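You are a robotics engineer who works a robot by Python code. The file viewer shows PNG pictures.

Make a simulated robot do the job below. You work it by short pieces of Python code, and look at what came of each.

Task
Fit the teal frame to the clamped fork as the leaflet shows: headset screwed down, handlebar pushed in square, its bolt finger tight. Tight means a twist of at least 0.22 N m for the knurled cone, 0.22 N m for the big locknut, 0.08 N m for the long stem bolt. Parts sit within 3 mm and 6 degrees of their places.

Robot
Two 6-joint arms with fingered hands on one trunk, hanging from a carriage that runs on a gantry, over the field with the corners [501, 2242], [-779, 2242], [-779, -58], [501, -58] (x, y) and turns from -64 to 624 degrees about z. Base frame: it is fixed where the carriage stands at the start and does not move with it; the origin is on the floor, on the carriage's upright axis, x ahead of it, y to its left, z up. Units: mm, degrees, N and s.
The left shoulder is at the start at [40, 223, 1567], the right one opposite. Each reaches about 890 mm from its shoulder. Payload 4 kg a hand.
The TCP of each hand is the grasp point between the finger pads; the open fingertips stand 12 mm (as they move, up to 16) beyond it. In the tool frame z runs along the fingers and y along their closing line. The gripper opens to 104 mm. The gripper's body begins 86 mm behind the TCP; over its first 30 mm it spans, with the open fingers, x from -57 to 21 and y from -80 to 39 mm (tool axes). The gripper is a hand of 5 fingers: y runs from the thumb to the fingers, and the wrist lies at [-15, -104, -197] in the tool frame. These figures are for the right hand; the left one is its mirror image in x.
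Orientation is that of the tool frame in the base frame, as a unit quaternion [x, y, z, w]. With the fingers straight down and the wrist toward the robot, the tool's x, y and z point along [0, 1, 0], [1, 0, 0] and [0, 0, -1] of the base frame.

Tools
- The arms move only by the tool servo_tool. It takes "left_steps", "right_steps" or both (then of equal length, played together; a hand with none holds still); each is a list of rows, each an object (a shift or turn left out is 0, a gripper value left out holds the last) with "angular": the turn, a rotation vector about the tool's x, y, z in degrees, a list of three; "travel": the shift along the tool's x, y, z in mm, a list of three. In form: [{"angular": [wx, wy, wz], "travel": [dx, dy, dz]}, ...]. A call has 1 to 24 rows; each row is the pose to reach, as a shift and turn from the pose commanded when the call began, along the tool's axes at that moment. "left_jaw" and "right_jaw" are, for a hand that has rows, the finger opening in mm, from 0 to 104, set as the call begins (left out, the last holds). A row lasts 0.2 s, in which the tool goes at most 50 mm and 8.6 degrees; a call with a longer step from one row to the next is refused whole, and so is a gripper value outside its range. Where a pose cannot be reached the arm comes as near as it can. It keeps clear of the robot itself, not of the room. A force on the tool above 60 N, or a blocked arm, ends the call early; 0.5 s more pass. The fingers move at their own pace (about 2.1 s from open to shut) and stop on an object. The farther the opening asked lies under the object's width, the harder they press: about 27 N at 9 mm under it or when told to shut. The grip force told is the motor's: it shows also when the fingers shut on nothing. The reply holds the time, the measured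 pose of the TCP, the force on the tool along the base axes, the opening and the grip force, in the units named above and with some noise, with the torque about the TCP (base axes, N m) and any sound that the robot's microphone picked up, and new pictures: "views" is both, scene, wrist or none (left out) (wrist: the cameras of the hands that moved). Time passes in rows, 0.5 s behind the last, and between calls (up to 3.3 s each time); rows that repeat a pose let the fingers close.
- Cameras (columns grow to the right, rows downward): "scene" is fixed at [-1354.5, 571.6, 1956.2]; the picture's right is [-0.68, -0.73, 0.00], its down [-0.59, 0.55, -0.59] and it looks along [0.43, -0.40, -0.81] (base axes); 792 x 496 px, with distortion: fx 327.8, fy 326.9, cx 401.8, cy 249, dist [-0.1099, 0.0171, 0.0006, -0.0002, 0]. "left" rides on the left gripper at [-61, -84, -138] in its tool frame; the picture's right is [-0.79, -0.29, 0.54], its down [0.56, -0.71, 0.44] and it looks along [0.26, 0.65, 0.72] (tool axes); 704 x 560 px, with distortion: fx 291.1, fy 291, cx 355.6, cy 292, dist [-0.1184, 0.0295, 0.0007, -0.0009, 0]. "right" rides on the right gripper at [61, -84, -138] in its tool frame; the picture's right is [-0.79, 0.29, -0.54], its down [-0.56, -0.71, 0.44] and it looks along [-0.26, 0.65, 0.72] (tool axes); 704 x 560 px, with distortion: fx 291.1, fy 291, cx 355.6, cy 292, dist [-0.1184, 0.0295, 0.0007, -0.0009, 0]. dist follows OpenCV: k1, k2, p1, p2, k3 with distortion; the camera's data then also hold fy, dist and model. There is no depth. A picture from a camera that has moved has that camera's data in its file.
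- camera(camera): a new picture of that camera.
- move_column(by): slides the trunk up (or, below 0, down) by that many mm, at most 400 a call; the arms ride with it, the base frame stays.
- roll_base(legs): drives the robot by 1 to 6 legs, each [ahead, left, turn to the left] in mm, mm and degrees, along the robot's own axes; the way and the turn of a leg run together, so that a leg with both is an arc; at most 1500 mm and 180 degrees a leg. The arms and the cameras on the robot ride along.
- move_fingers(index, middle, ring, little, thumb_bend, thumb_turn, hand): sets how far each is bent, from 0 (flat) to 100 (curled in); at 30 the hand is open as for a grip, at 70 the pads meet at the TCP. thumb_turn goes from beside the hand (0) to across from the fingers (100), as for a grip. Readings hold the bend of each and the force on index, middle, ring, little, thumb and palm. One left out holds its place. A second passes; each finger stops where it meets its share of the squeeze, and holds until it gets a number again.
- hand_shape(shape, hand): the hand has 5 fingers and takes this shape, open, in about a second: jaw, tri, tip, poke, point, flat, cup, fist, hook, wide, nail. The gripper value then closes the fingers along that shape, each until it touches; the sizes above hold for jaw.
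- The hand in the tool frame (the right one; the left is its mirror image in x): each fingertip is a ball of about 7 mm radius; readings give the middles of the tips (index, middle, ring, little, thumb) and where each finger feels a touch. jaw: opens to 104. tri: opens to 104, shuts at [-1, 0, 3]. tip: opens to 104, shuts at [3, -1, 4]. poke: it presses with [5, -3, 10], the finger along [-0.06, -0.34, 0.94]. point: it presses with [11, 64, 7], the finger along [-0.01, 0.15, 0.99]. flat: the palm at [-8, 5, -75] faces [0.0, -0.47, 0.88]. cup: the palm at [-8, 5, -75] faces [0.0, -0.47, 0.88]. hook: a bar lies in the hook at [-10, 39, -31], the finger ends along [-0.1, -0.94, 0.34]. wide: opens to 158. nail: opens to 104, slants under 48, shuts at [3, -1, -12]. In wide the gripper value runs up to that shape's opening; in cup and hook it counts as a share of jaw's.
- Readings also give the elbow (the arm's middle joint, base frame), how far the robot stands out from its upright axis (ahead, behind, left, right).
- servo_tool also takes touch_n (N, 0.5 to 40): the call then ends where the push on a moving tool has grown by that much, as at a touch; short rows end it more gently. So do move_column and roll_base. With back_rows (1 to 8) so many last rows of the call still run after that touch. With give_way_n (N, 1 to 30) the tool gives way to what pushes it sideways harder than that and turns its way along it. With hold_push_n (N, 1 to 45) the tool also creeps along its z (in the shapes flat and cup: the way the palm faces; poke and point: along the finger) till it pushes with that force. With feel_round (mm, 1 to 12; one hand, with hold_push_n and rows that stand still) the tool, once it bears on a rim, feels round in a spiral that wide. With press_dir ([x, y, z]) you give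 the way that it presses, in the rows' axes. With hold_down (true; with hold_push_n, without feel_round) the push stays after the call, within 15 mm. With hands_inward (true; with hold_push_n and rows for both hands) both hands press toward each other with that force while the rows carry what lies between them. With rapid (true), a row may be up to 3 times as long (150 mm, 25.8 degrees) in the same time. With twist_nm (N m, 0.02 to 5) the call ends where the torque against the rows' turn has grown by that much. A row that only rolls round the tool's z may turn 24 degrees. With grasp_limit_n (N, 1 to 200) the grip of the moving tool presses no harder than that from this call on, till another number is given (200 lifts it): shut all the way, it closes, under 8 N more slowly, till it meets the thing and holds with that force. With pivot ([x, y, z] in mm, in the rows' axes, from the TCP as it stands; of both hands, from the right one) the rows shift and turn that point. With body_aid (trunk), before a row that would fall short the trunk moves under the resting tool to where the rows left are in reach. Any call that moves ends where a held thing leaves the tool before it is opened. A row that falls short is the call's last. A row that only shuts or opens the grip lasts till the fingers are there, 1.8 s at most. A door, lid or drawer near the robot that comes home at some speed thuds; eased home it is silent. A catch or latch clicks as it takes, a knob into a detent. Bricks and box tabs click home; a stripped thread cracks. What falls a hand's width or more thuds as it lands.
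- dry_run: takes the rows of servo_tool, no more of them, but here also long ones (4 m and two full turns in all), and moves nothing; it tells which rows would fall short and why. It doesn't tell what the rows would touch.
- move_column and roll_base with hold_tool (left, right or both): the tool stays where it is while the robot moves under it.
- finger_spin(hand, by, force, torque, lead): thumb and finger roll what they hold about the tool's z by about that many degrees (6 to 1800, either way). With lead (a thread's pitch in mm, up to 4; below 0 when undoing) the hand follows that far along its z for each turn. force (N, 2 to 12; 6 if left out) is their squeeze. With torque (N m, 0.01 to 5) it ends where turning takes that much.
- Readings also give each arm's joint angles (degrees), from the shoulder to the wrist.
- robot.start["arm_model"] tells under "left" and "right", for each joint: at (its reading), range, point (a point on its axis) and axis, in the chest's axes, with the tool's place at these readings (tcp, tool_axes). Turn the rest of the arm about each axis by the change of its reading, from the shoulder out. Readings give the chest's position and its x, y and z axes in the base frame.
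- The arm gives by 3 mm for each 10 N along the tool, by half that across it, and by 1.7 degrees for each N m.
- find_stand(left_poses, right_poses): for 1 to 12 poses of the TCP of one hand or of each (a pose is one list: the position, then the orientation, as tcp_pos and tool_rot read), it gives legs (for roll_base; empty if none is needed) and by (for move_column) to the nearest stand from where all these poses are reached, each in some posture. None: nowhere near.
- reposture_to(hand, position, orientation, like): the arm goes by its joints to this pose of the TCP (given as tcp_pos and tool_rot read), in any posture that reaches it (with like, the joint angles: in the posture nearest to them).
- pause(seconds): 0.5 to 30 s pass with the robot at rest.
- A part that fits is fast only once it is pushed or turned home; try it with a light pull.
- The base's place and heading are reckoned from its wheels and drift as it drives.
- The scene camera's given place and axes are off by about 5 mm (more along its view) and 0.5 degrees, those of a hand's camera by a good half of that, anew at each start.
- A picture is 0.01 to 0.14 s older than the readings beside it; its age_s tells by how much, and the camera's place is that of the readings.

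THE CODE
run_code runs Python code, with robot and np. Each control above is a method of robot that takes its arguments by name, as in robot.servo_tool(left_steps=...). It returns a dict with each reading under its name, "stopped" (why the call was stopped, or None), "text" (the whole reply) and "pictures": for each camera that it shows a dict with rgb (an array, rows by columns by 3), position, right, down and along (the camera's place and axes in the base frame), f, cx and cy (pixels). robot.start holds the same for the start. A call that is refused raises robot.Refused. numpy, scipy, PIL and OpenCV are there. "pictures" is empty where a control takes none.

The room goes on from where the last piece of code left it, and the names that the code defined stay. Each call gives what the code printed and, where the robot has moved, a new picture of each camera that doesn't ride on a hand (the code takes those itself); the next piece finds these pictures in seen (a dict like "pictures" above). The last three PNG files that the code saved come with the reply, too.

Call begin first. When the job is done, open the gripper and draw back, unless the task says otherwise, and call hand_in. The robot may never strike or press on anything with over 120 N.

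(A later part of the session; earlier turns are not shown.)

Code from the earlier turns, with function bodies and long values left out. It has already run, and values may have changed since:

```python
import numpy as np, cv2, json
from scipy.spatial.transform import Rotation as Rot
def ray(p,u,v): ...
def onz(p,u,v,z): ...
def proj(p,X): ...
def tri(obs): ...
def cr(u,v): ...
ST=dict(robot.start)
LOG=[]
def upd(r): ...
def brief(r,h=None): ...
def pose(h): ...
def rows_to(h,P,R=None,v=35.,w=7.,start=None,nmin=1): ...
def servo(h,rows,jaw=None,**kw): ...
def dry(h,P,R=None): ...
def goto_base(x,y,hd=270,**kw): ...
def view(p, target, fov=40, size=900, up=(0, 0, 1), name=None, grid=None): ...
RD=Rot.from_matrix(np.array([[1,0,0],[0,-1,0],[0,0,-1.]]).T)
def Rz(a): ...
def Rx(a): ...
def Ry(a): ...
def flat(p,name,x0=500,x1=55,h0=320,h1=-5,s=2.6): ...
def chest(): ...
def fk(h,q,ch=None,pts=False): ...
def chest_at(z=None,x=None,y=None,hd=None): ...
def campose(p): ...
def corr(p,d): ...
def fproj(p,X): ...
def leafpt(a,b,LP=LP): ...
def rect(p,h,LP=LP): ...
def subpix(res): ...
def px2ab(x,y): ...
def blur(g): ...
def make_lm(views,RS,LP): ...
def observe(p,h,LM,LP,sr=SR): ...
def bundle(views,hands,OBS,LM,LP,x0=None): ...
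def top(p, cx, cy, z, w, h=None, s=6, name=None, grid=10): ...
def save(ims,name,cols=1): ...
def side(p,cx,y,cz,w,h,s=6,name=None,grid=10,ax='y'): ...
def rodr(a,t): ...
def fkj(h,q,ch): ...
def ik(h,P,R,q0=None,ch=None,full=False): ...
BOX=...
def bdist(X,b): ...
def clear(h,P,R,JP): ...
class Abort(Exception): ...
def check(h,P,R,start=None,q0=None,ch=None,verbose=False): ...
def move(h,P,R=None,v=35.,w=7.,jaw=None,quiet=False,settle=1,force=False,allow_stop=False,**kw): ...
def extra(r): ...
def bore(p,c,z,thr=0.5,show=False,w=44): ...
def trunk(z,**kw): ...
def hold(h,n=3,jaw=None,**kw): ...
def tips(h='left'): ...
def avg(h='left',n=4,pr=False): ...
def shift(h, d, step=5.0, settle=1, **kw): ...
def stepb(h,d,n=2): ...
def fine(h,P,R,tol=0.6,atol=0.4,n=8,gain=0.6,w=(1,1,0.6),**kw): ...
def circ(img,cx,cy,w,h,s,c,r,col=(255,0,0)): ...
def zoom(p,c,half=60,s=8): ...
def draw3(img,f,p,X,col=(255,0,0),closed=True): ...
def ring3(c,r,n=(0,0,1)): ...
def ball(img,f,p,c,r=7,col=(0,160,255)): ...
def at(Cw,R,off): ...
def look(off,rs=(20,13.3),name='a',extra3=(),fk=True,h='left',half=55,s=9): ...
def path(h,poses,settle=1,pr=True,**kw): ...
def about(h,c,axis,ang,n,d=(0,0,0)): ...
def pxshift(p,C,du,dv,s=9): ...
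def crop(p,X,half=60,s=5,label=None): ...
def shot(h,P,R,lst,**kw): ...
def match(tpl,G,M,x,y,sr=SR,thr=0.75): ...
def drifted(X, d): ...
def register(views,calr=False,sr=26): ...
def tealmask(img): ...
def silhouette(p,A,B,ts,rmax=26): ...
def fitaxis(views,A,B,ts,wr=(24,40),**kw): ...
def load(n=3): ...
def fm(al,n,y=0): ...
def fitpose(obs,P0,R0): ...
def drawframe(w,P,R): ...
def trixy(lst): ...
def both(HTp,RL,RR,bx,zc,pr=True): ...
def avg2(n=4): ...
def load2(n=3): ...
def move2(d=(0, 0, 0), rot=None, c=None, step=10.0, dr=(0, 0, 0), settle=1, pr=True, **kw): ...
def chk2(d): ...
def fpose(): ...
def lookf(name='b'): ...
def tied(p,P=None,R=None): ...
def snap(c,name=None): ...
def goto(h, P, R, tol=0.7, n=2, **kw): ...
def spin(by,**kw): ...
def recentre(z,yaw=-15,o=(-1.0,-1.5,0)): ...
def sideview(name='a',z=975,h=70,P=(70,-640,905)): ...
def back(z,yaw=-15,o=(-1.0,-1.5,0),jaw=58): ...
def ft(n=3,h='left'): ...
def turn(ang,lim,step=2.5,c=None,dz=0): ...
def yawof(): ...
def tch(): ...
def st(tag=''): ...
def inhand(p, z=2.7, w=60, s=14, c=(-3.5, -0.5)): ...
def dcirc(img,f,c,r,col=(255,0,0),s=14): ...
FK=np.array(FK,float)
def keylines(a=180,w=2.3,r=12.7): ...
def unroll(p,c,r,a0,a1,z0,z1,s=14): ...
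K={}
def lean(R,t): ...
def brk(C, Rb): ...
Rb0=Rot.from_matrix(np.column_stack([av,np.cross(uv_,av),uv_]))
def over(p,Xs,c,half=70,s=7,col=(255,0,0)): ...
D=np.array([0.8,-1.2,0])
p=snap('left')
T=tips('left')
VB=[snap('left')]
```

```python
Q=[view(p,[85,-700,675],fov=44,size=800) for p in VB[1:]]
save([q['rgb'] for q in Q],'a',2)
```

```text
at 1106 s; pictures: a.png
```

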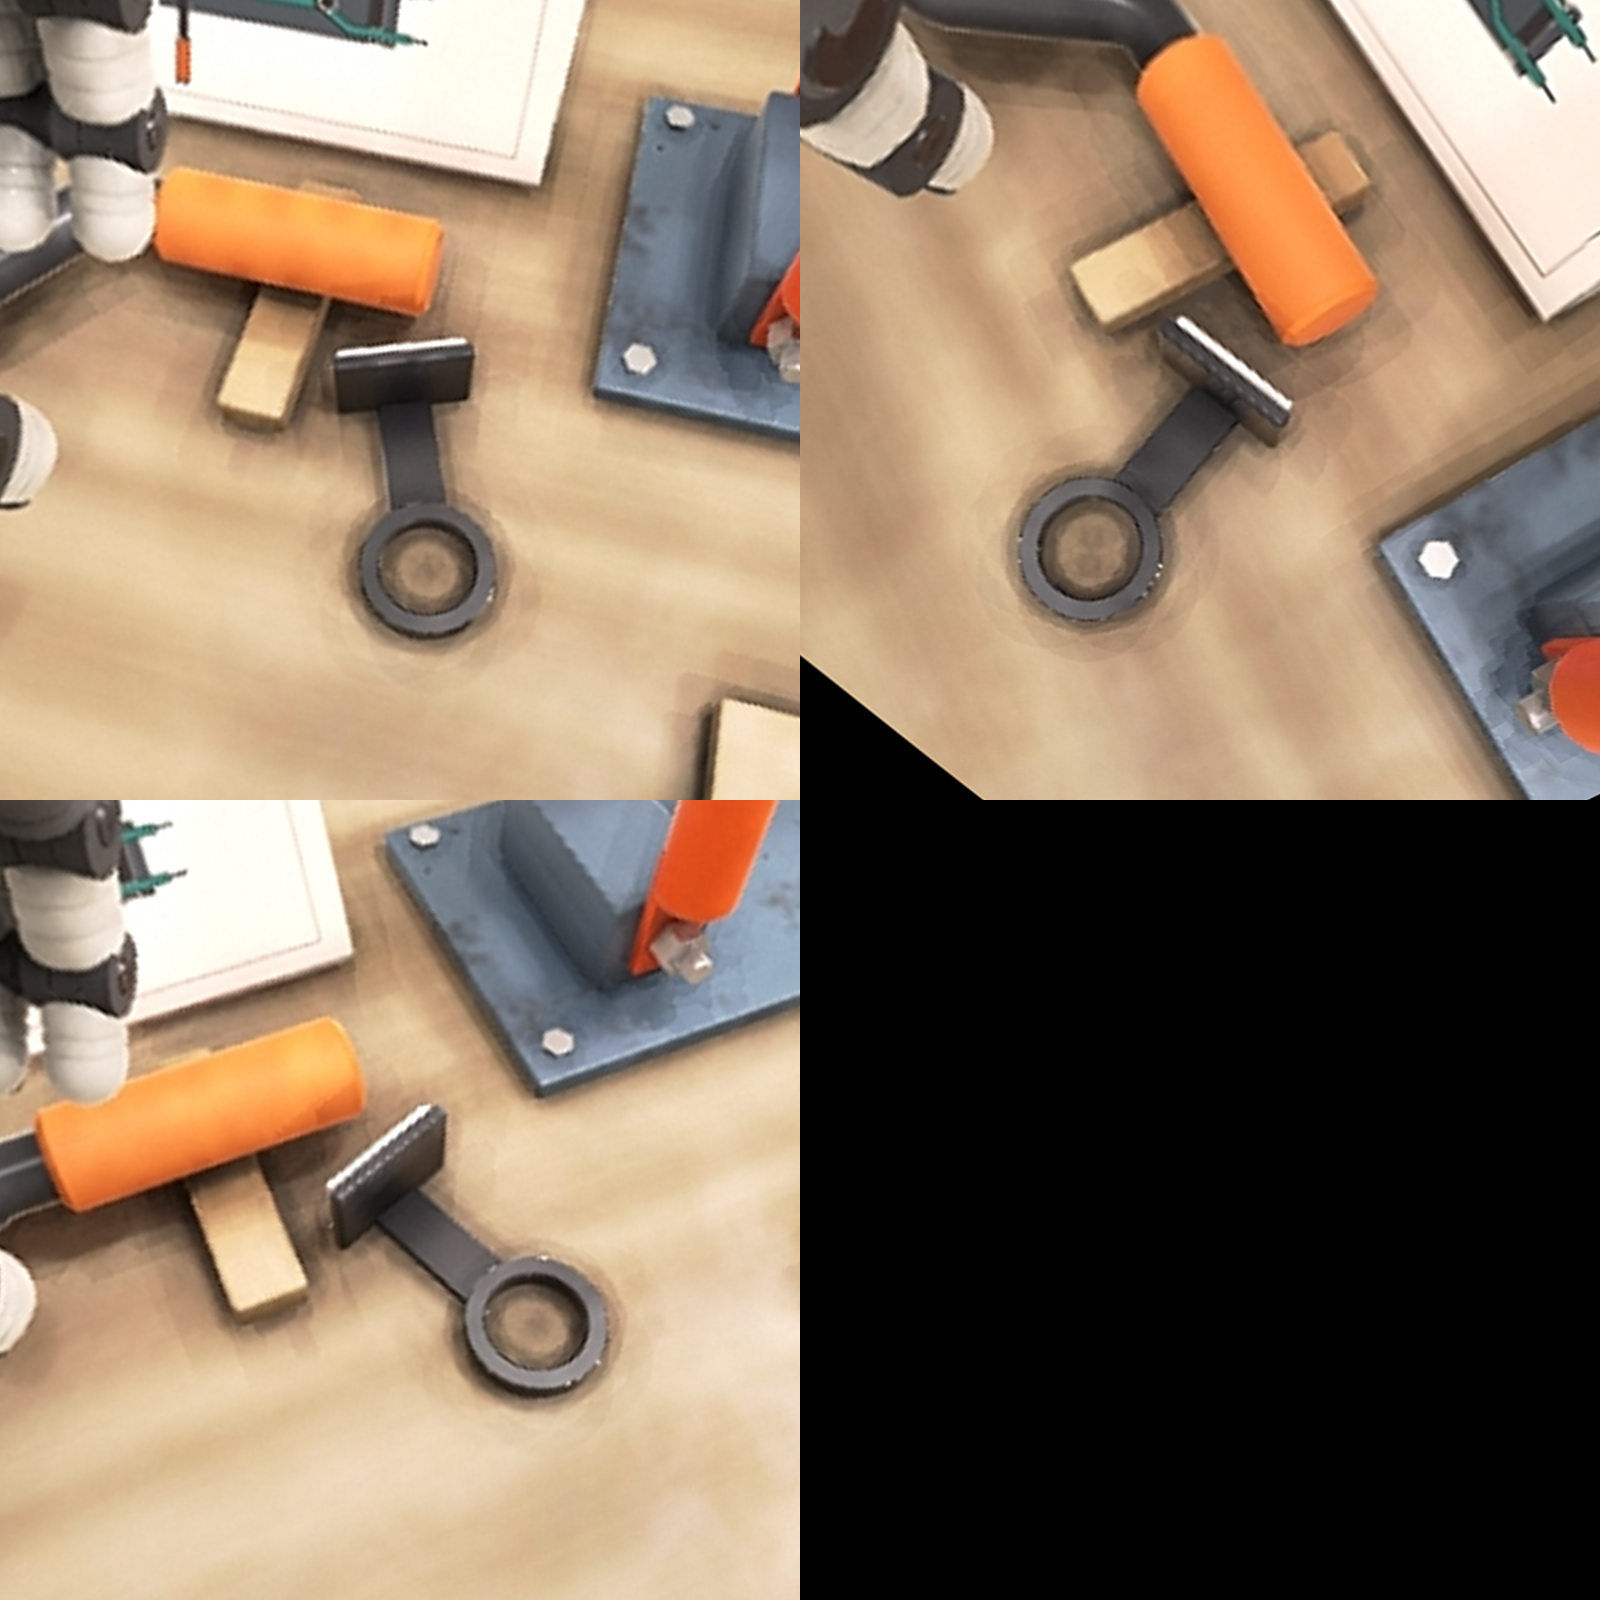

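```python
pts={'ring':[(427,567),(291,549),(537,521)],
 'tL':[(336,361),(364,333),(336,396)],'tR':[(473,353),(484,424),(444,314)],
 'bL':[(340,413),(363,357),(342,448)],'bR':[(471,399),(474,445),(443,366)],
 'gend':[(432,268),(534,312),(346,265)]}
K={}
for k,v in pts.items():
    K[k],e=tri([(q,*uv) for q,uv in zip(Q,v)]); print(k,K[k],e)
w=(K['tL']-K['tR']+K['bL']-K['bR'])/2; u=(K['tL']+K['tR']-K['bL']-K['bR'])/2; b=(K['bL']+K['bR'])/2
print(w,np.linalg.norm(w),u,np.linalg.norm(u),b,b-K['ring'],np.linalg.norm(b-K['ring']))
```

```text
ring [  65.5 -657.   667.5] [0.8, 0.4, 0.5]
tL [ 102.1 -699.3  689.4] [0.8, 1.2, 0.4]
tR [  66.9 -713.4  686.9] [0.5, 0.4, 0.4]
bL [ 102.8 -698.2  662.7] [0.7, 0.5, 0.4]
bR [  66.5 -712.7  661.7] [0.5, 0.9, 0.4]
gend [  85.2 -738.4  687.4] [0.6, 1.0, 0.6]
[35.8 14.3  1.7] 38.5286434314323 [-0.1 -0.9 25.9] 25.91517431847788 [  84.6 -705.4  662.2] [ 19.2 -48.5  -5.3] 52.41406233778307
at 1106 s; pictures: none, as the robot has not moved
```

```python
Rk=Rz(15)*RD
move('left',[70,-650,770],Rk,quiet=True)
r=upd(robot.hand_shape(shape='poke',hand='left')); hold('left',3)
print(ST['left_fingertips']); ot=np.array(ST['left_fingertips'][0])
Ct=np.array([K['ring'][0],K['ring'][1],669.5])
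move('left',at(Ct+[0,0,25],Rk,ot),Rk,v=12,quiet=True,settle=2)
p=snap('left'); print(tips('left'))
wv=w.copy(); wv[2]=0; wv/=np.linalg.norm(wv); av=np.array([wv[1],-wv[0],0]); uv_=np.array([0,0,1.])
Rb0=Rot.from_matrix(np.column_stack([av,np.cross(uv_,av),uv_]))
save([over(p,brk(K['ring'],Rb0)+[ring3(tips('left')[0],7)],K['ring']+av*20,80,5)],'a')
```

```text
[[-5.1, -0.5, 3.6], [10.4, -3.9, -47.2], [26.0, -7.4, -55.3], [42.1, -10.1, -62.3], [-6.1, -3.0, -41.0]]
[[  65.4 -656.   696.6]
 [  79.6 -648.9  747.4]
 [  93.7 -641.5  755.5]
 [ 108.6 -634.8  762.5]
 [  63.9 -654.1  741.2]]
at 1112 s; pictures: scene, a.png
```

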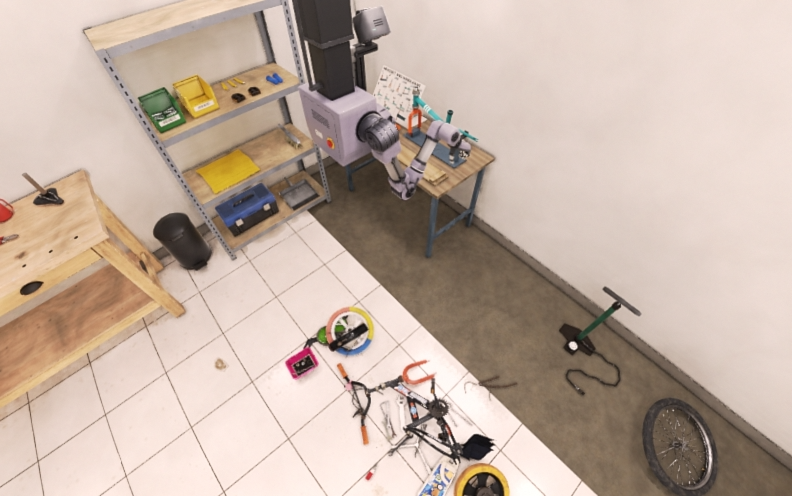

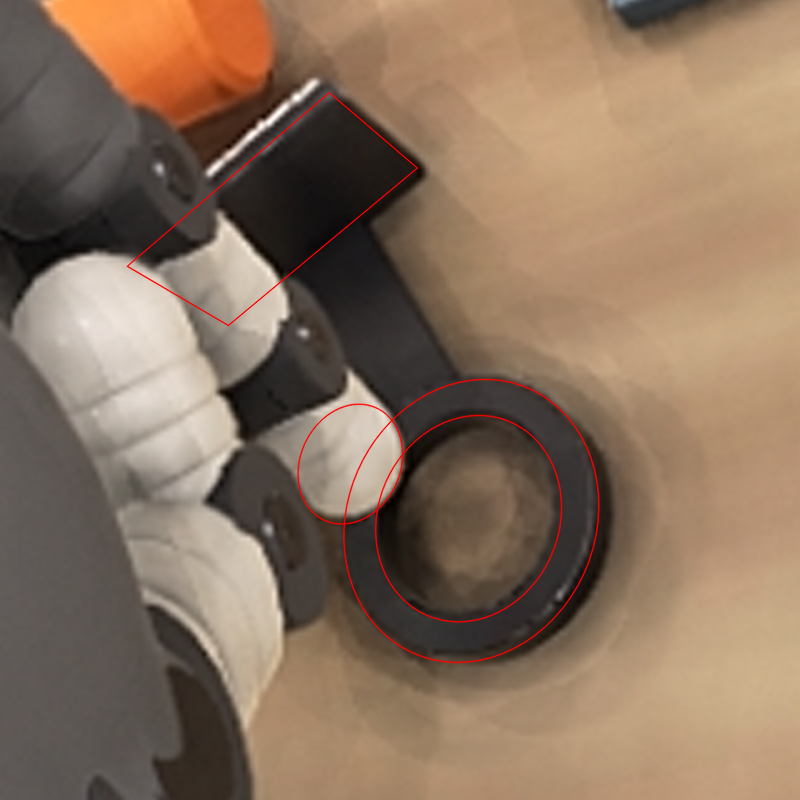

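```python
BOX['bolt']=([30,-528,660],[52,-506,792])
Rk2=Rk*Rot.from_rotvec([np.radians(15),0,0])
move('left',at(Ct+[0,0,15],Rk2,ot),Rk2,v=6,w=4,quiet=True,touch_n=4)
r=shift('left',[0,0,-20],step=1.2,touch_n=2.5); st(); print(tips('left')[0])
r=shift('left',[0,0,1.2],step=1); st()
p=snap('left')
save([over(p,brk(K['ring'],Rb0)+[ring3(tips('left')[0],7)],K['ring']+av*20,80,5)],'a')
```

```text
left [71.7, -658.3, 671.6] F=[0.9, -0.4, 0.6] T=[-0.02, 0.03, 0.0] gap=0.1 ff=[0.6, 0.0, 0.1, 0.0, 0.1, 0.0] stop=stopped in row 18 (left hand): the force on the tool changed by as much as was asked; the commanded pose now lies on the row's line, as far along as the tool got []
 [71.7, -658.3, 671.6] gap 0.1 [0.6, 0.0, 0.1, 0.0, 0.1, 0.0] F [0.9, -0.4, 0.6] [[-5.1, -0.5, 3.6], [-6.1, -3.0, -41.0]] ['left_touch: [[-8.9, 1.6, 10.9], -, -, -, -]']
[  66.4 -658.2  668.2]
left [70.7, -656.6, 670.8] F=[-0.6, -0.4, 0.2] T=[0.0, -0.02, -0.06] gap=0.1 ff=[0.0, 0.1, 0.1, 0.1, 0.1, 0.1] stop=None []
 [70.7, -656.6, 670.8] gap 0.1 [0.0, 0.1, 0.1, 0.1, 0.1, 0.1] F [-0.6, -0.4, 0.2] [[-5.1, -0.5, 3.6], [-6.1, -3.0, -41.0]] []
at 1118 s; pictures: scene, a.png
```

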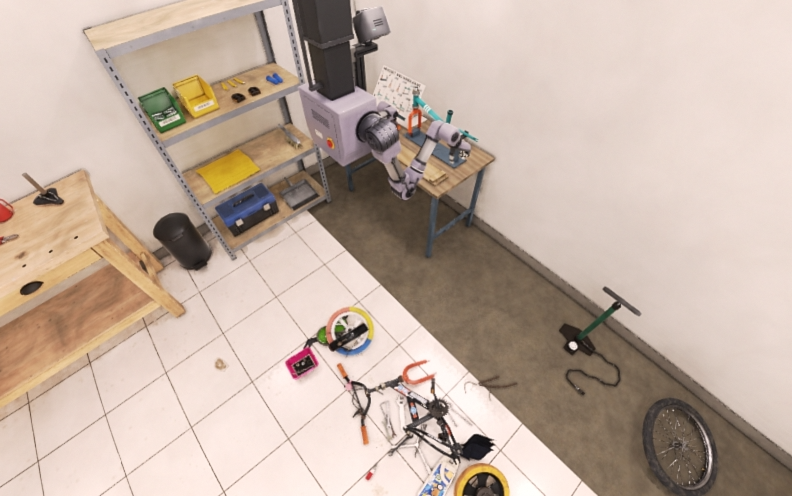

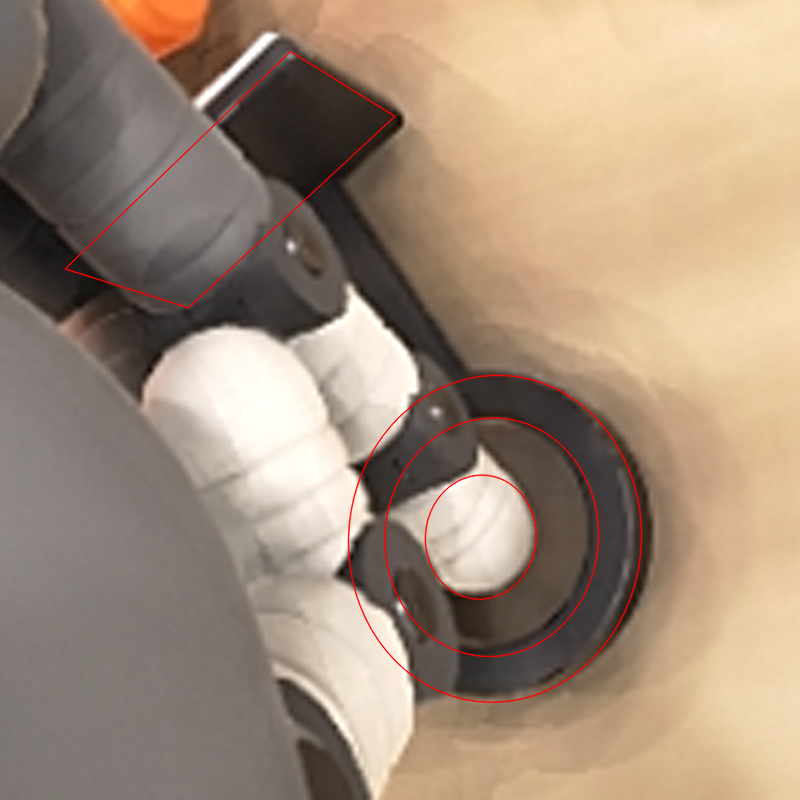

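```python
r=shift('left',-av*51+[0,0,0.6],step=2.5,touch_n=5); st()
r=shift('left',av*3,step=1.5)
r=shift('left',[0,0,40],step=5)
move('left',[70,-640,790],Rk,quiet=True)
r=upd(robot.hand_shape(shape='tri',hand='left')); hold('left',8,jaw=30,grasp_limit_n=10)
VB=[]
shot('left',[115,-610,790],Rz(5)*RD,VB)
shot('left',[120,-660,780],Rz(40)*RD,VB)
shot('left',[150,-640,770],Rz(-25)*RD,VB)
Q=[view(p,[60,-645,675],fov=36,size=600) for p in VB]
save([q['rgb'] for q in Q],'a',3)
```

```text
left [52.8, -610.8, 672.6] F=[-0.1, -0.2, 0.2] T=[-0.01, 0.02, 0.01] gap=0.1 ff=[0.0, 0.1, 0.0, 0.0, 0.1, 0.1] stop=None []
 [52.8, -610.8, 672.6] gap 0.1 [0.0, 0.1, 0.0, 0.0, 0.1, 0.1] F [-0.1, -0.2, 0.2] [[-5.1, -0.5, 3.6], [-6.1, -3.0, -41.0]] []
left [53.7, -613.0, 673.4] F=[-0.6, 0.2, -0.7] T=[-0.02, 0.01, -0.02] gap=0.1 ff=[0.0, 0.1, 0.0, 0.1, 0.1, 0.0] stop=None []
left [54.5, -614.2, 712.2] F=[0.0, -0.1, -0.7] T=[0.0, -0.05, -0.01] gap=0.1 ff=[0.1, 0.0, 0.0, 0.0, 0.0, 0.1] stop=None []
at 1136 s; pictures: scene, a.png
```

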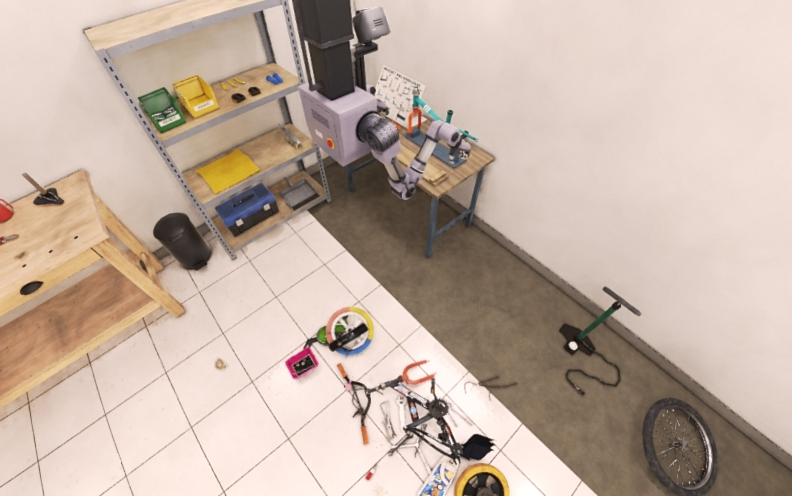

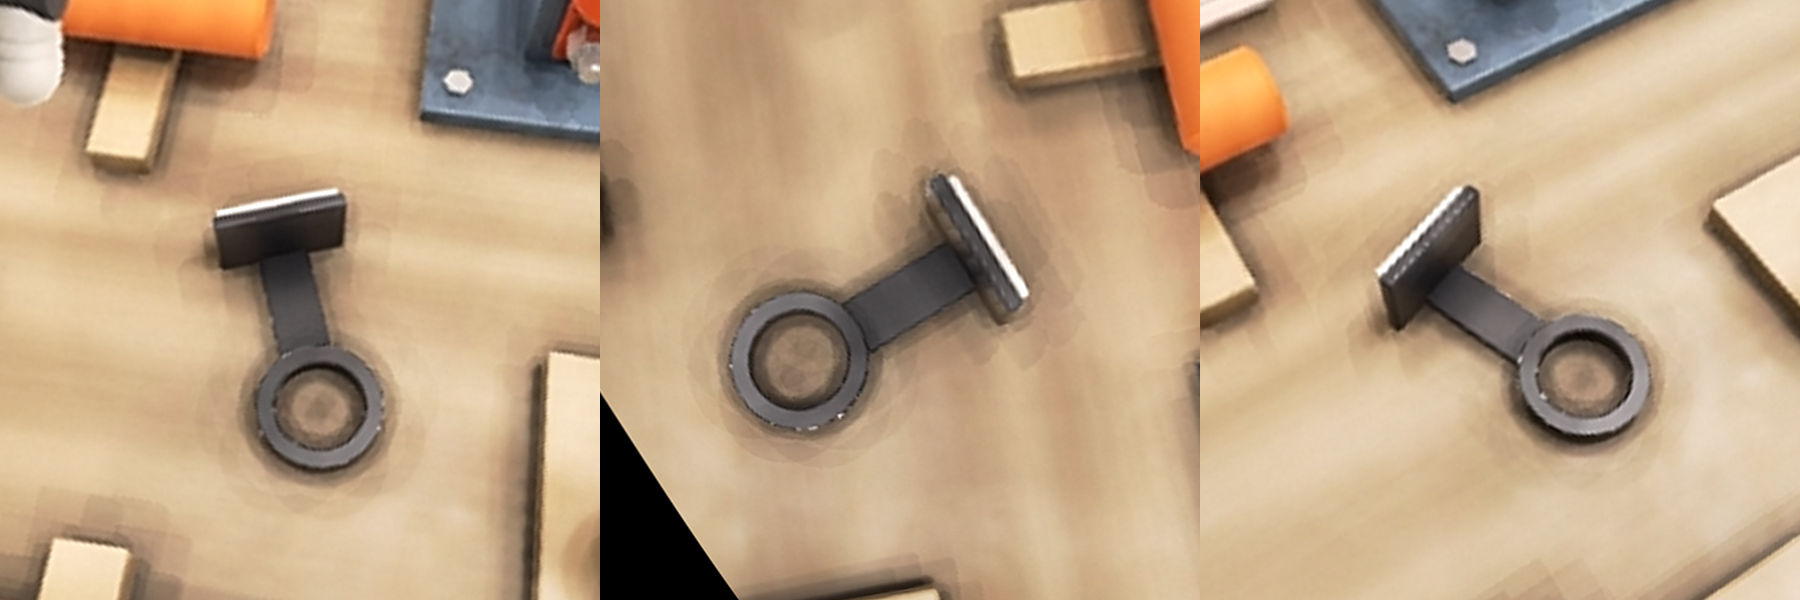

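```python
pts={'ring':[(320,405),(200,362),(385,375)],
 'tL':[(215,224),(329,184),(184,281)],'tR':[(346,201),(415,311),(280,191)],
 'bL':[(222,269),(327,207),(198,329)],'bR':[(344,245),(405,323),(281,242)]}
K={}
for k,v in pts.items():
    K[k],e=tri([(q,*uv) for q,uv in zip(Q,v)]); print(k,K[k],e)
w=(K['tL']-K['tR']+K['bL']-K['bR'])/2; u=(K['tL']+K['tR']-K['bL']-K['bR'])/2; b=(K['bL']+K['bR'])/2
print(w,np.linalg.norm(w),u,np.linalg.norm(u),b,b-K['ring'],np.linalg.norm(b-K['ring']))
av=b-K['ring']; av[2]=0; av/=np.linalg.norm(av); print(np.degrees(np.arctan2(av[1],av[0])),np.degrees(np.arctan2(-w[0],w[1])))
Rb0=Rot.from_matrix(np.column_stack([av,np.cross(uv_,av),uv_]))
RP=Rot.from_matrix(np.column_stack([np.cross(av,-uv_),av,-uv_])); RPl=lean(RP,-15)
Pp=np.array([b[0],b[1],661.5])+av*2.7+uv_*20.5-RPl.apply([1,0,0])
move('left',Pp+[0,0,70],RPl,v=20,quiet=True)
move('left',Pp+[0,0,30],RPl,v=10,quiet=True,touch_n=4,settle=2)
p=snap('left'); print((Rb0.inv().apply(tips('left')-K['ring'])).round(1))
save([over(p,brk(K['ring'],Rb0),K['ring']+av*30,80,5)],'a')
```

```text
ring [  49.5 -616.2  666.5] [0.4, 0.4, 0.3]
tL [  86.5 -658.   689.9] [0.2, 1.5, 1.3]
tR [  50.2 -672.2  687.8] [0.4, 0.1, 0.5]
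bL [  86.6 -657.6  662.4] [0.3, 0.1, 0.3]
bR [  50.2 -672.8  659.7] [0.4, 0.8, 0.5]
[36.3 14.7  2.3] 39.27943687203674 [-0.1  0.1 27.8] 27.806747979463232 [  68.4 -665.2  661.1] [ 18.9 -49.   -5.4] 52.77651640870759
-68.91243450514419 -67.92985541879459
[[77.2 -8.1 42.4]
 [75.8  7.6 39.5]
 [47.1 38.4 92.1]
 [44.8 56.2 94.1]
 [31.8 -1.5 42.4]]
at 1140 s; pictures: scene, a.png
```

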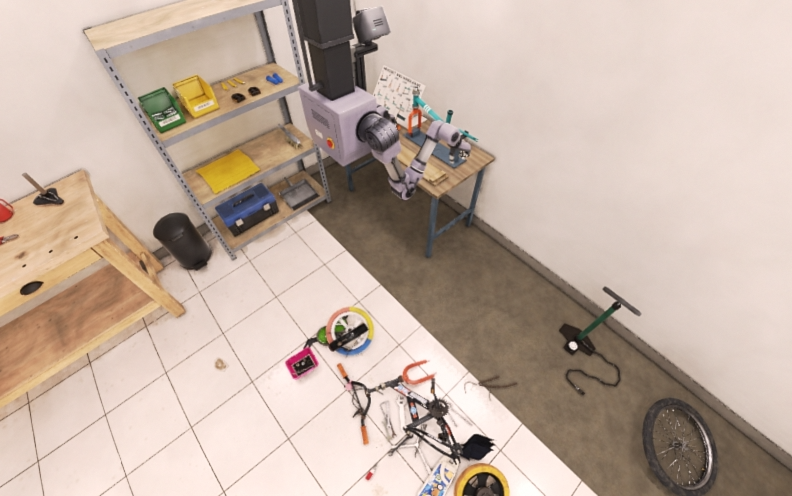

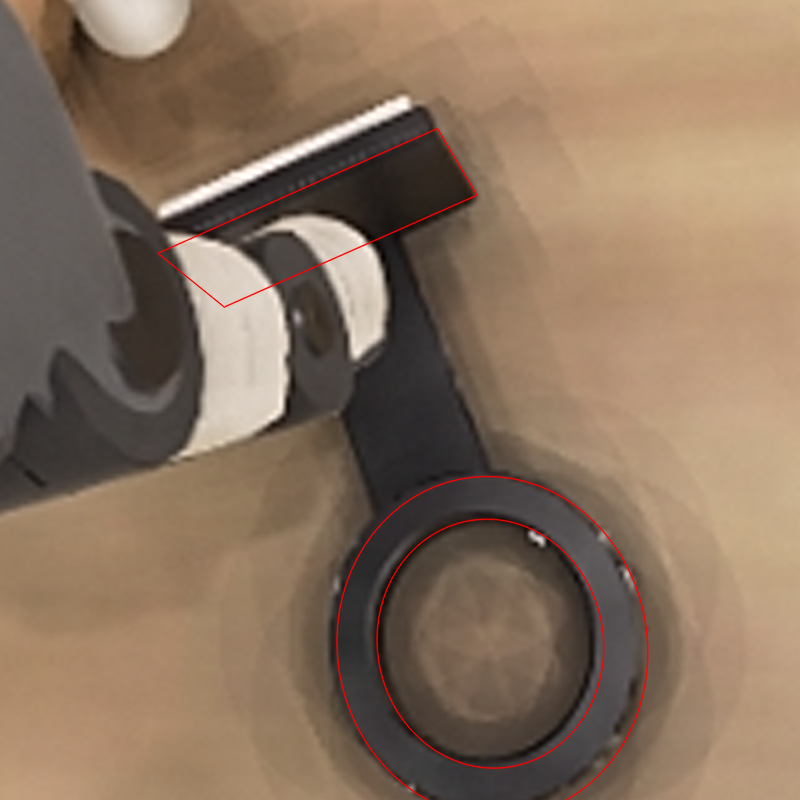

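```python
Pp=Pp+av*1.3
move('left',Pp,RPl,v=5,quiet=True,touch_n=3,settle=2); st()
p=snap('left'); print((Rb0.inv().apply(tips('left')-K['ring'])).round(1))
i1=over(p,brk(K['ring'],Rb0),K['ring']+av*30,90,4)
r=hold('left',10,jaw=0,grasp_limit_n=12); st()
p=snap('left'); print((Rb0.inv().apply(tips('left')-K['ring'])).round(1))
i2=over(p,brk(K['ring'],Rb0),K['ring']+av*30,90,4)
save([i1,i2],'a',2)
```

```text
[68.4, -670.3, 682.3] gap 31.6 [0.0, 0.0, 0.0, 0.0, 0.0, 0.1] F [0.3, 0.2, -0.3] [[-6.2, 22.8, 4.6], [0.3, -22.6, 3.1]] []
[[79.7 -8.1 13.3]
 [78.3  7.5 10.5]
 [49.3 38.1 63.1]
 [47.  55.8 65.2]
 [34.3 -1.5 13. ]]
 [68.6, -670.8, 682.0] gap 3.6 [6.3, 5.3, 0.0, 0.0, 11.5, 0.1] F [-0.2, 0.9, -0.8] [[-6.9, 6.3, 5.1], [-0.3, -11.3, 1.8]] ['left_touch: [[-5.6, 2.0, 3.5], [9.6, 1.8, 2.9], -, -, [0.2, -6.2, 3.2]]']
[[63.7 -9.  12.7]
 [64.8  8.1 10.3]
 [52.3 41.9 73.1]
 [50.  57.8 72.7]
 [46.1 -1.8 14.2]]
at 1145 s; pictures: scene, a.png
```

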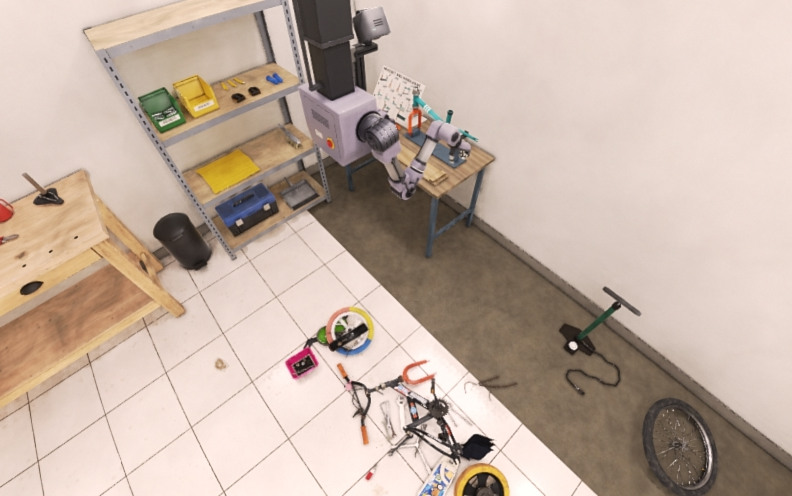

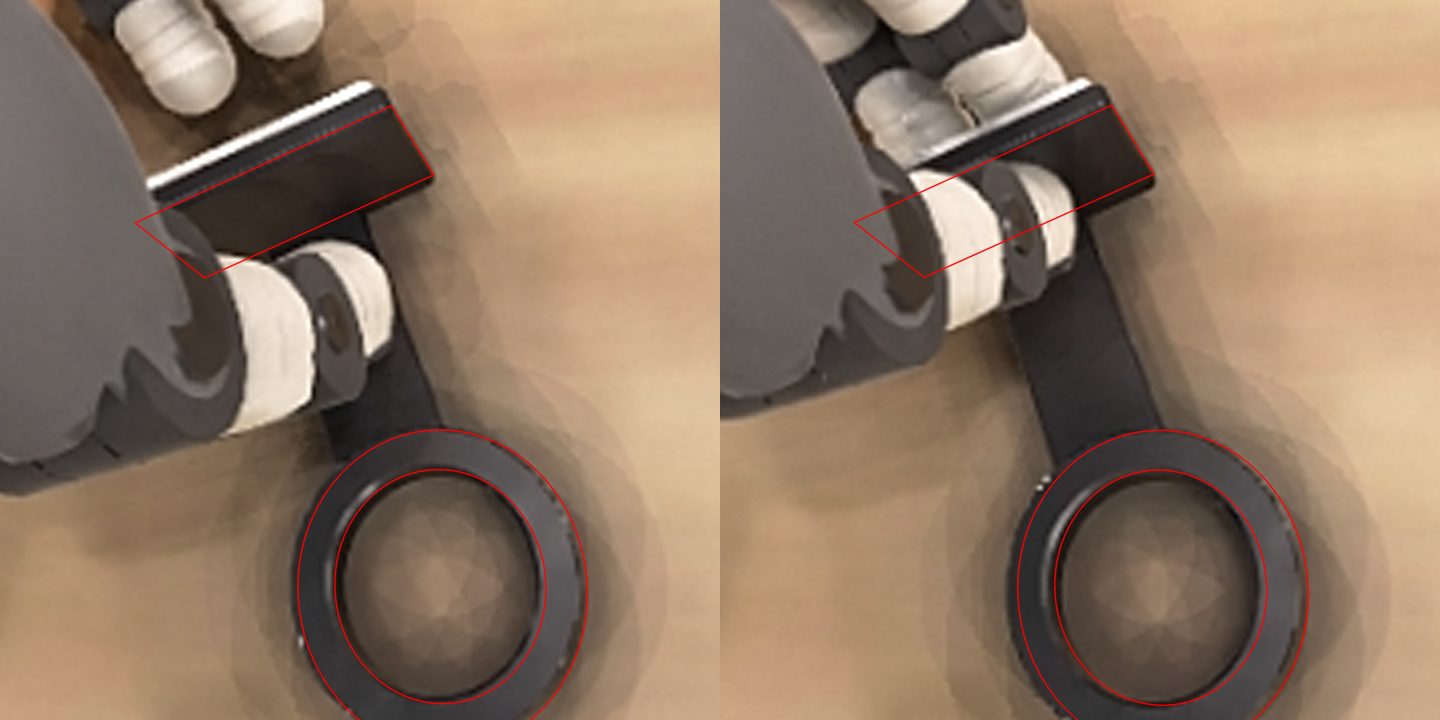

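```python
P,R=p['tcp']; Cw=K['ring']+np.array([1.0,-0.2,0])
OB=R.inv().apply(Cw-P); RBt=R.inv()*Rb0; print(OB)
def brk_h(p,ob=None,rb=None):
    P,R=p['tcp']; return P+R.apply(OB if ob is None else ob),R*(RBt if rb is None else rb)
C,Rb=brk_h(p); i1=over(p,brk(C,Rb),C+Rb.apply([22,0,0]),90,4)
r=shift('left',[0,0,15],step=2); r=shift('left',[0,0,60],step=10); st()
p=snap('left'); C,Rb=brk_h(p); i2=over(p,brk(C,Rb),C+Rb.apply([22,0,0]),90,4)
save([i1,i2],'a',2)
```

```text
[  5.8 -56.9  14.7]
left [69.2, -669.6, 696.6] F=[-0.2, 1.2, 0.0] T=[0.02, 0.02, -0.01] gap=1.4 ff=[6.5, 4.8, 0.0, 0.0, 11.2, 0.0] stop=None []
left [68.6, -670.2, 758.6] F=[0.3, -0.7, -0.2] T=[-0.03, 0.02, 0.02] gap=1.4 ff=[6.5, 5.0, 0.0, 0.1, 11.3, 0.0] stop=None []
 [68.6, -670.2, 758.6] gap 1.4 [6.5, 5.0, 0.0, 0.1, 11.3, 0.0] F [0.3, -0.7, -0.2] [[-6.9, 6.3, 5.1], [0.0, -11.2, 3.3]] ['left_touch: [[-6.8, 0.4, 3.5], [9.8, 1.1, 3.8], -, -, [0.0, -6.5, 2.8]]']
at 1149 s; pictures: scene, a.png
```

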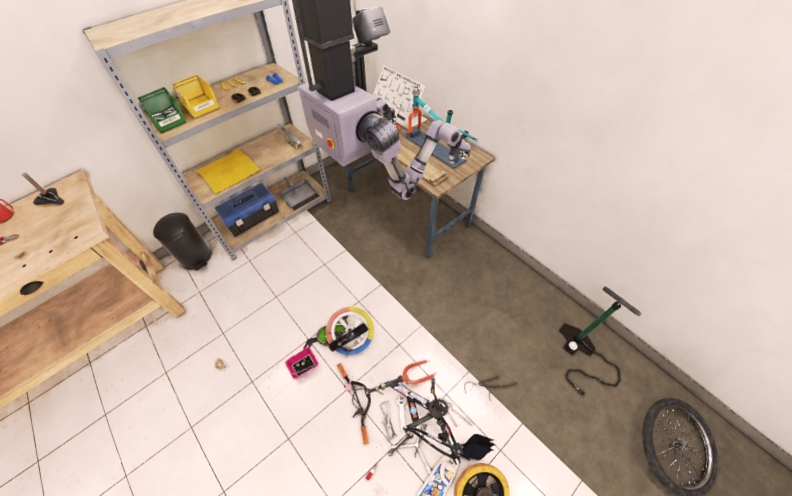

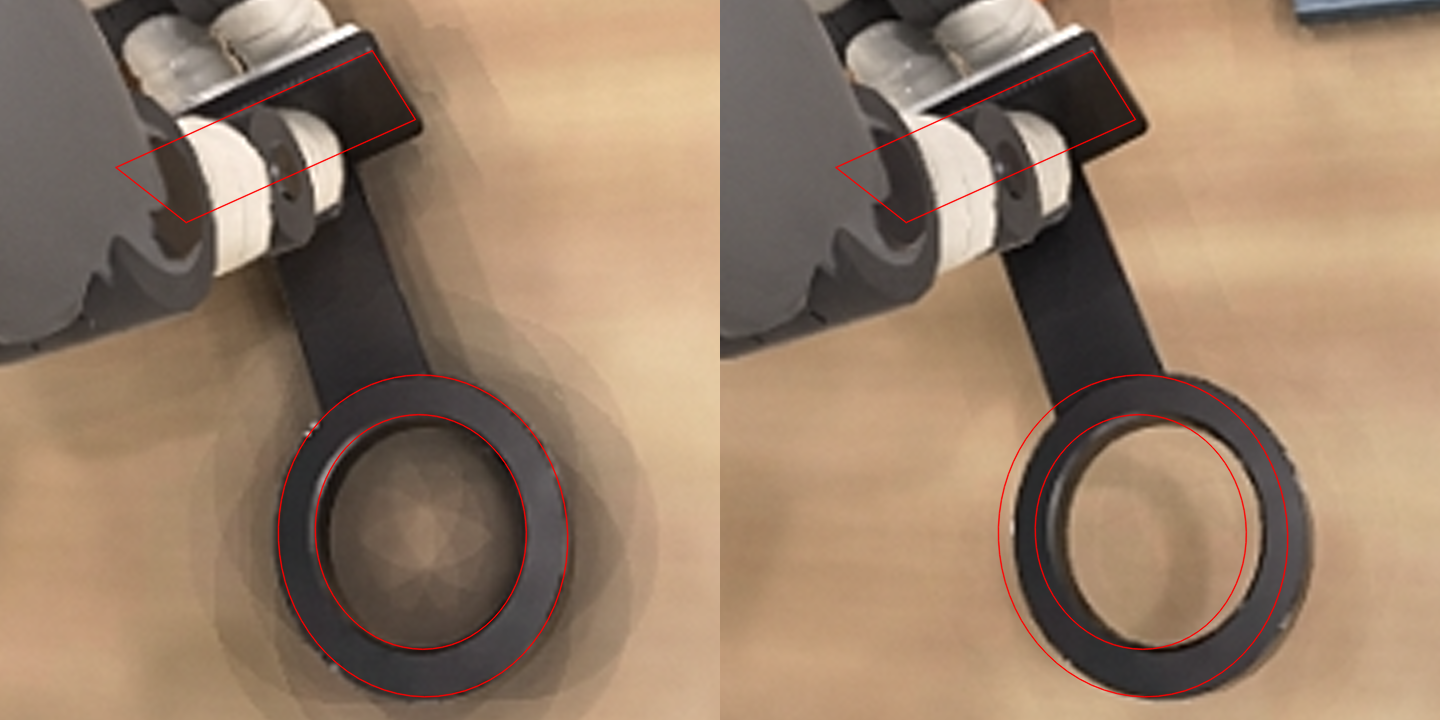

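```python
def adj(dyaw=0,dpitch=0,droll=0,d=(0,0,0),ob=None,rb=None):
    ob=OB if ob is None else ob; rb=RBt if rb is None else rb
    piv=ob+rb.apply([55,0,12]); dR=rb*Rot.from_euler('zyx',[dyaw,dpitch,droll],degrees=True)*rb.inv()
    return piv+dR.apply(ob-piv)+rb.apply(np.array(d,float)),dR*rb
OB,RBt=adj(2.0,d=(0,-0.4,0))
Rf=RBt.inv(); print(Rf.apply([0,1,0]),Rf.apply([0,0,1]))
move('left',[110,-640,900],RPl,v=25,quiet=True)
Rm=Rz(35)*RPl
move('left',[100,-660,1050],Rm,v=25,w=5,quiet=True)
Pf=at(FK+[0,0,30],Rf,OB); check('left',Pf,Rf,verbose=True)
move('left',Pf,Rf,v=15,w=4,quiet=True,settle=2); st()
p=snap('left'); C,Rb=brk_h(p); print(C-FK)
img,f=zoom(p,fproj(p,C+Rb.apply([10,0,-10]))[0],90,5)
for X in brk(C,Rb): draw3(img,f,p,X)
for r_ in (11.1,12.5): draw3(img,f,p,ring3(FK,r_),(0,200,0))
save([img],'a'); save([p['rgb']],'b')
```

```text
[ 1. -0.  0.] [-0.  -0.3 -1. ]
check left [  38.5 -784.5 1046.4] err 0.0 q [ 67.  -2.   0.  42. -38. -94.  87.] minq2 -2 clear 139 fork
 [38.0, -785.1, 1045.5] gap 1.4 [6.3, 4.7, 0.1, 0.0, 10.9, 0.0] F [-0.4, 0.7, -1.2] [[-6.9, 6.3, 5.1], [0.0, -11.2, 3.3]] ['left_touch: [[-5.7, 2.2, 3.0], [9.7, 0.6, 4.6], -, -, [0.0, -5.8, 3.2]]']
[-0.7 -0.  28.9]
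at 1156 s; pictures: scene, a.png, b.png
```

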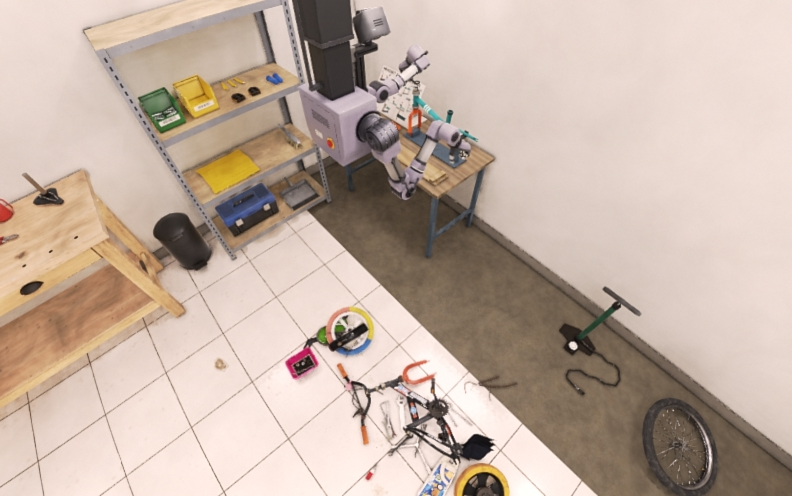

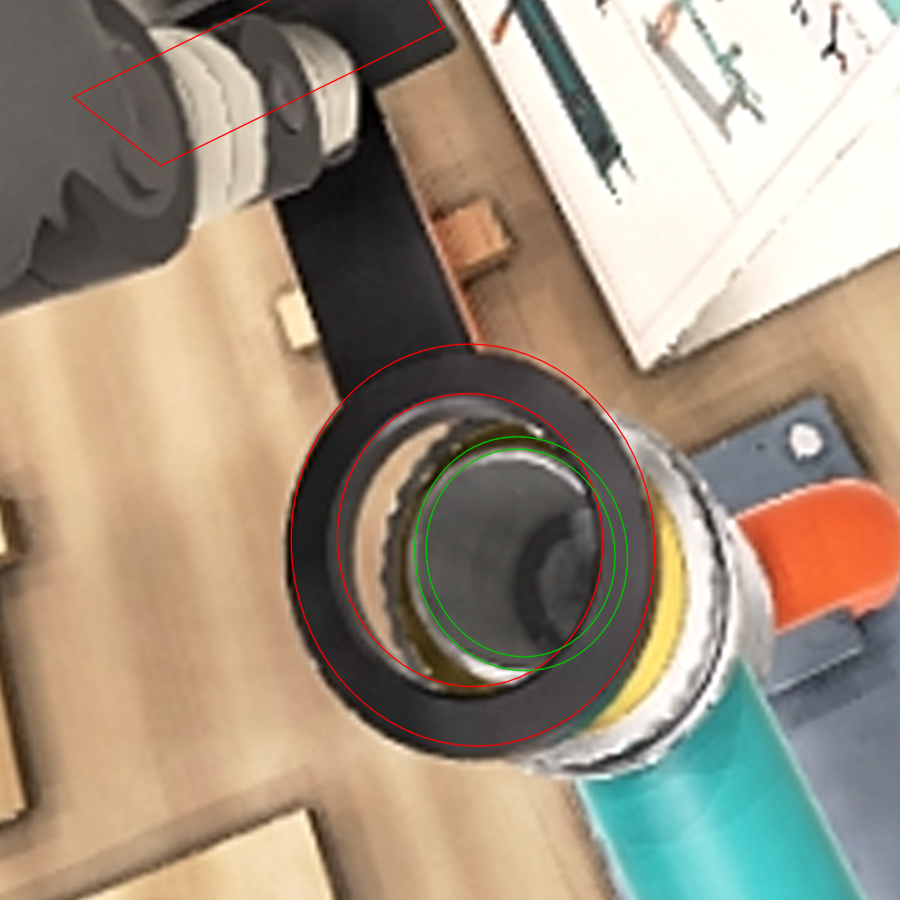

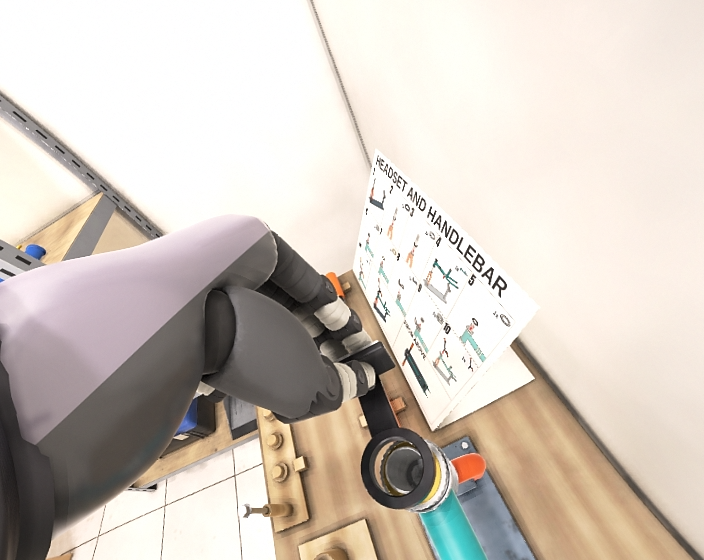

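```python
def lookb(name='a',half=50,s=9):
    p=snap('left'); C,Rb=brk_h(p); print('C-FK',C-FK,'yaw',np.degrees(np.arctan2(*Rb.apply([1,0,0])[[1,0]])).round(1))
    img,f=zoom(p,fproj(p,C)[0],half,s)
    for X in brk(C,Rb): draw3(img,f,p,X)
    draw3(img,f,p,ring3(C-Rb.apply([0,0,6]),13.5,Rb.apply([0,0,1])),(255,200,0))
    for r_ in (11.1,12.5): draw3(img,f,p,ring3(FK,r_),(0,200,0))
    if name: save([img],name)
    return p,img
OB,RBt=adj(0,1.5,0,d=(-0.5,0,0)); Rf=RBt.inv()
goto('left',at(FK+[0,0,12],Rf,OB),Rf,touch_n=3)
p,img=lookb()
```

```text
goto [  39.5 -785.4 1028.8] err [-0.6  0.8 -0.3] 0.34
C-FK [ 0.6 -1.1 12.3] yaw 0.2
at 1158 s; pictures: scene, a.png
```

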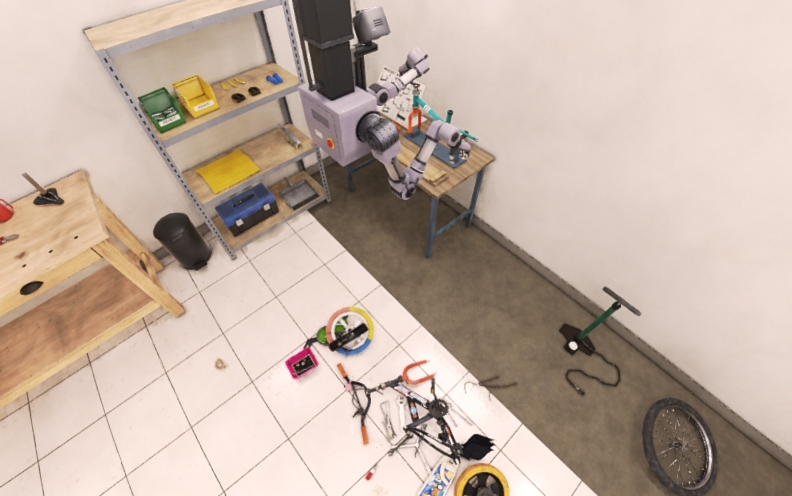

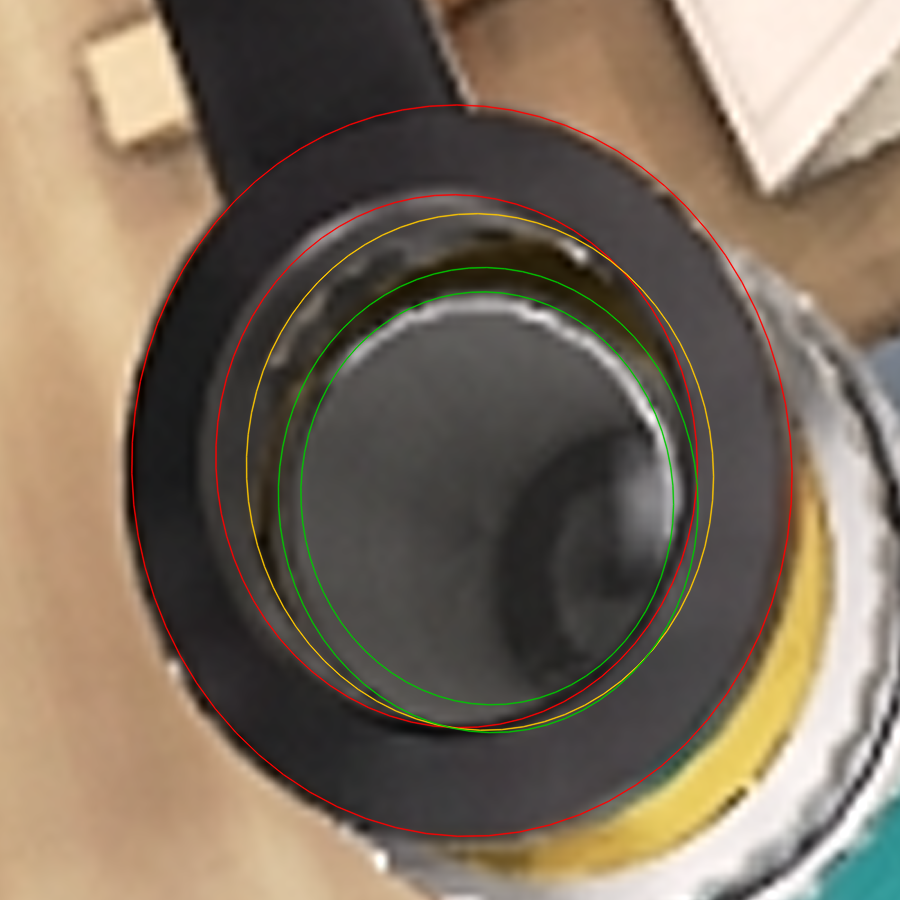

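```python
dF=pxshift(p,FK,-13,22); C,Rb=brk_h(p); dC=pxshift(p,C,-5,5); print(dF,dC)
FK0=FK.copy(); FK=FK+dF; OB=OB+p['tcp'][1].inv().apply(dC)
goto('left',at(FK+[0,0,9],Rf,OB),Rf,touch_n=3,n=3)
p,img=lookb()
```

```text
[-0.8  1.2  0. ] [-0.1  0.4  0. ]
goto [  38.  -783.8 1024.8] err [0.2 0.1 0.6] 0.53
C-FK [-0.1  0.3  8.1] yaw -0.3
at 1159 s; pictures: scene, a.png
```

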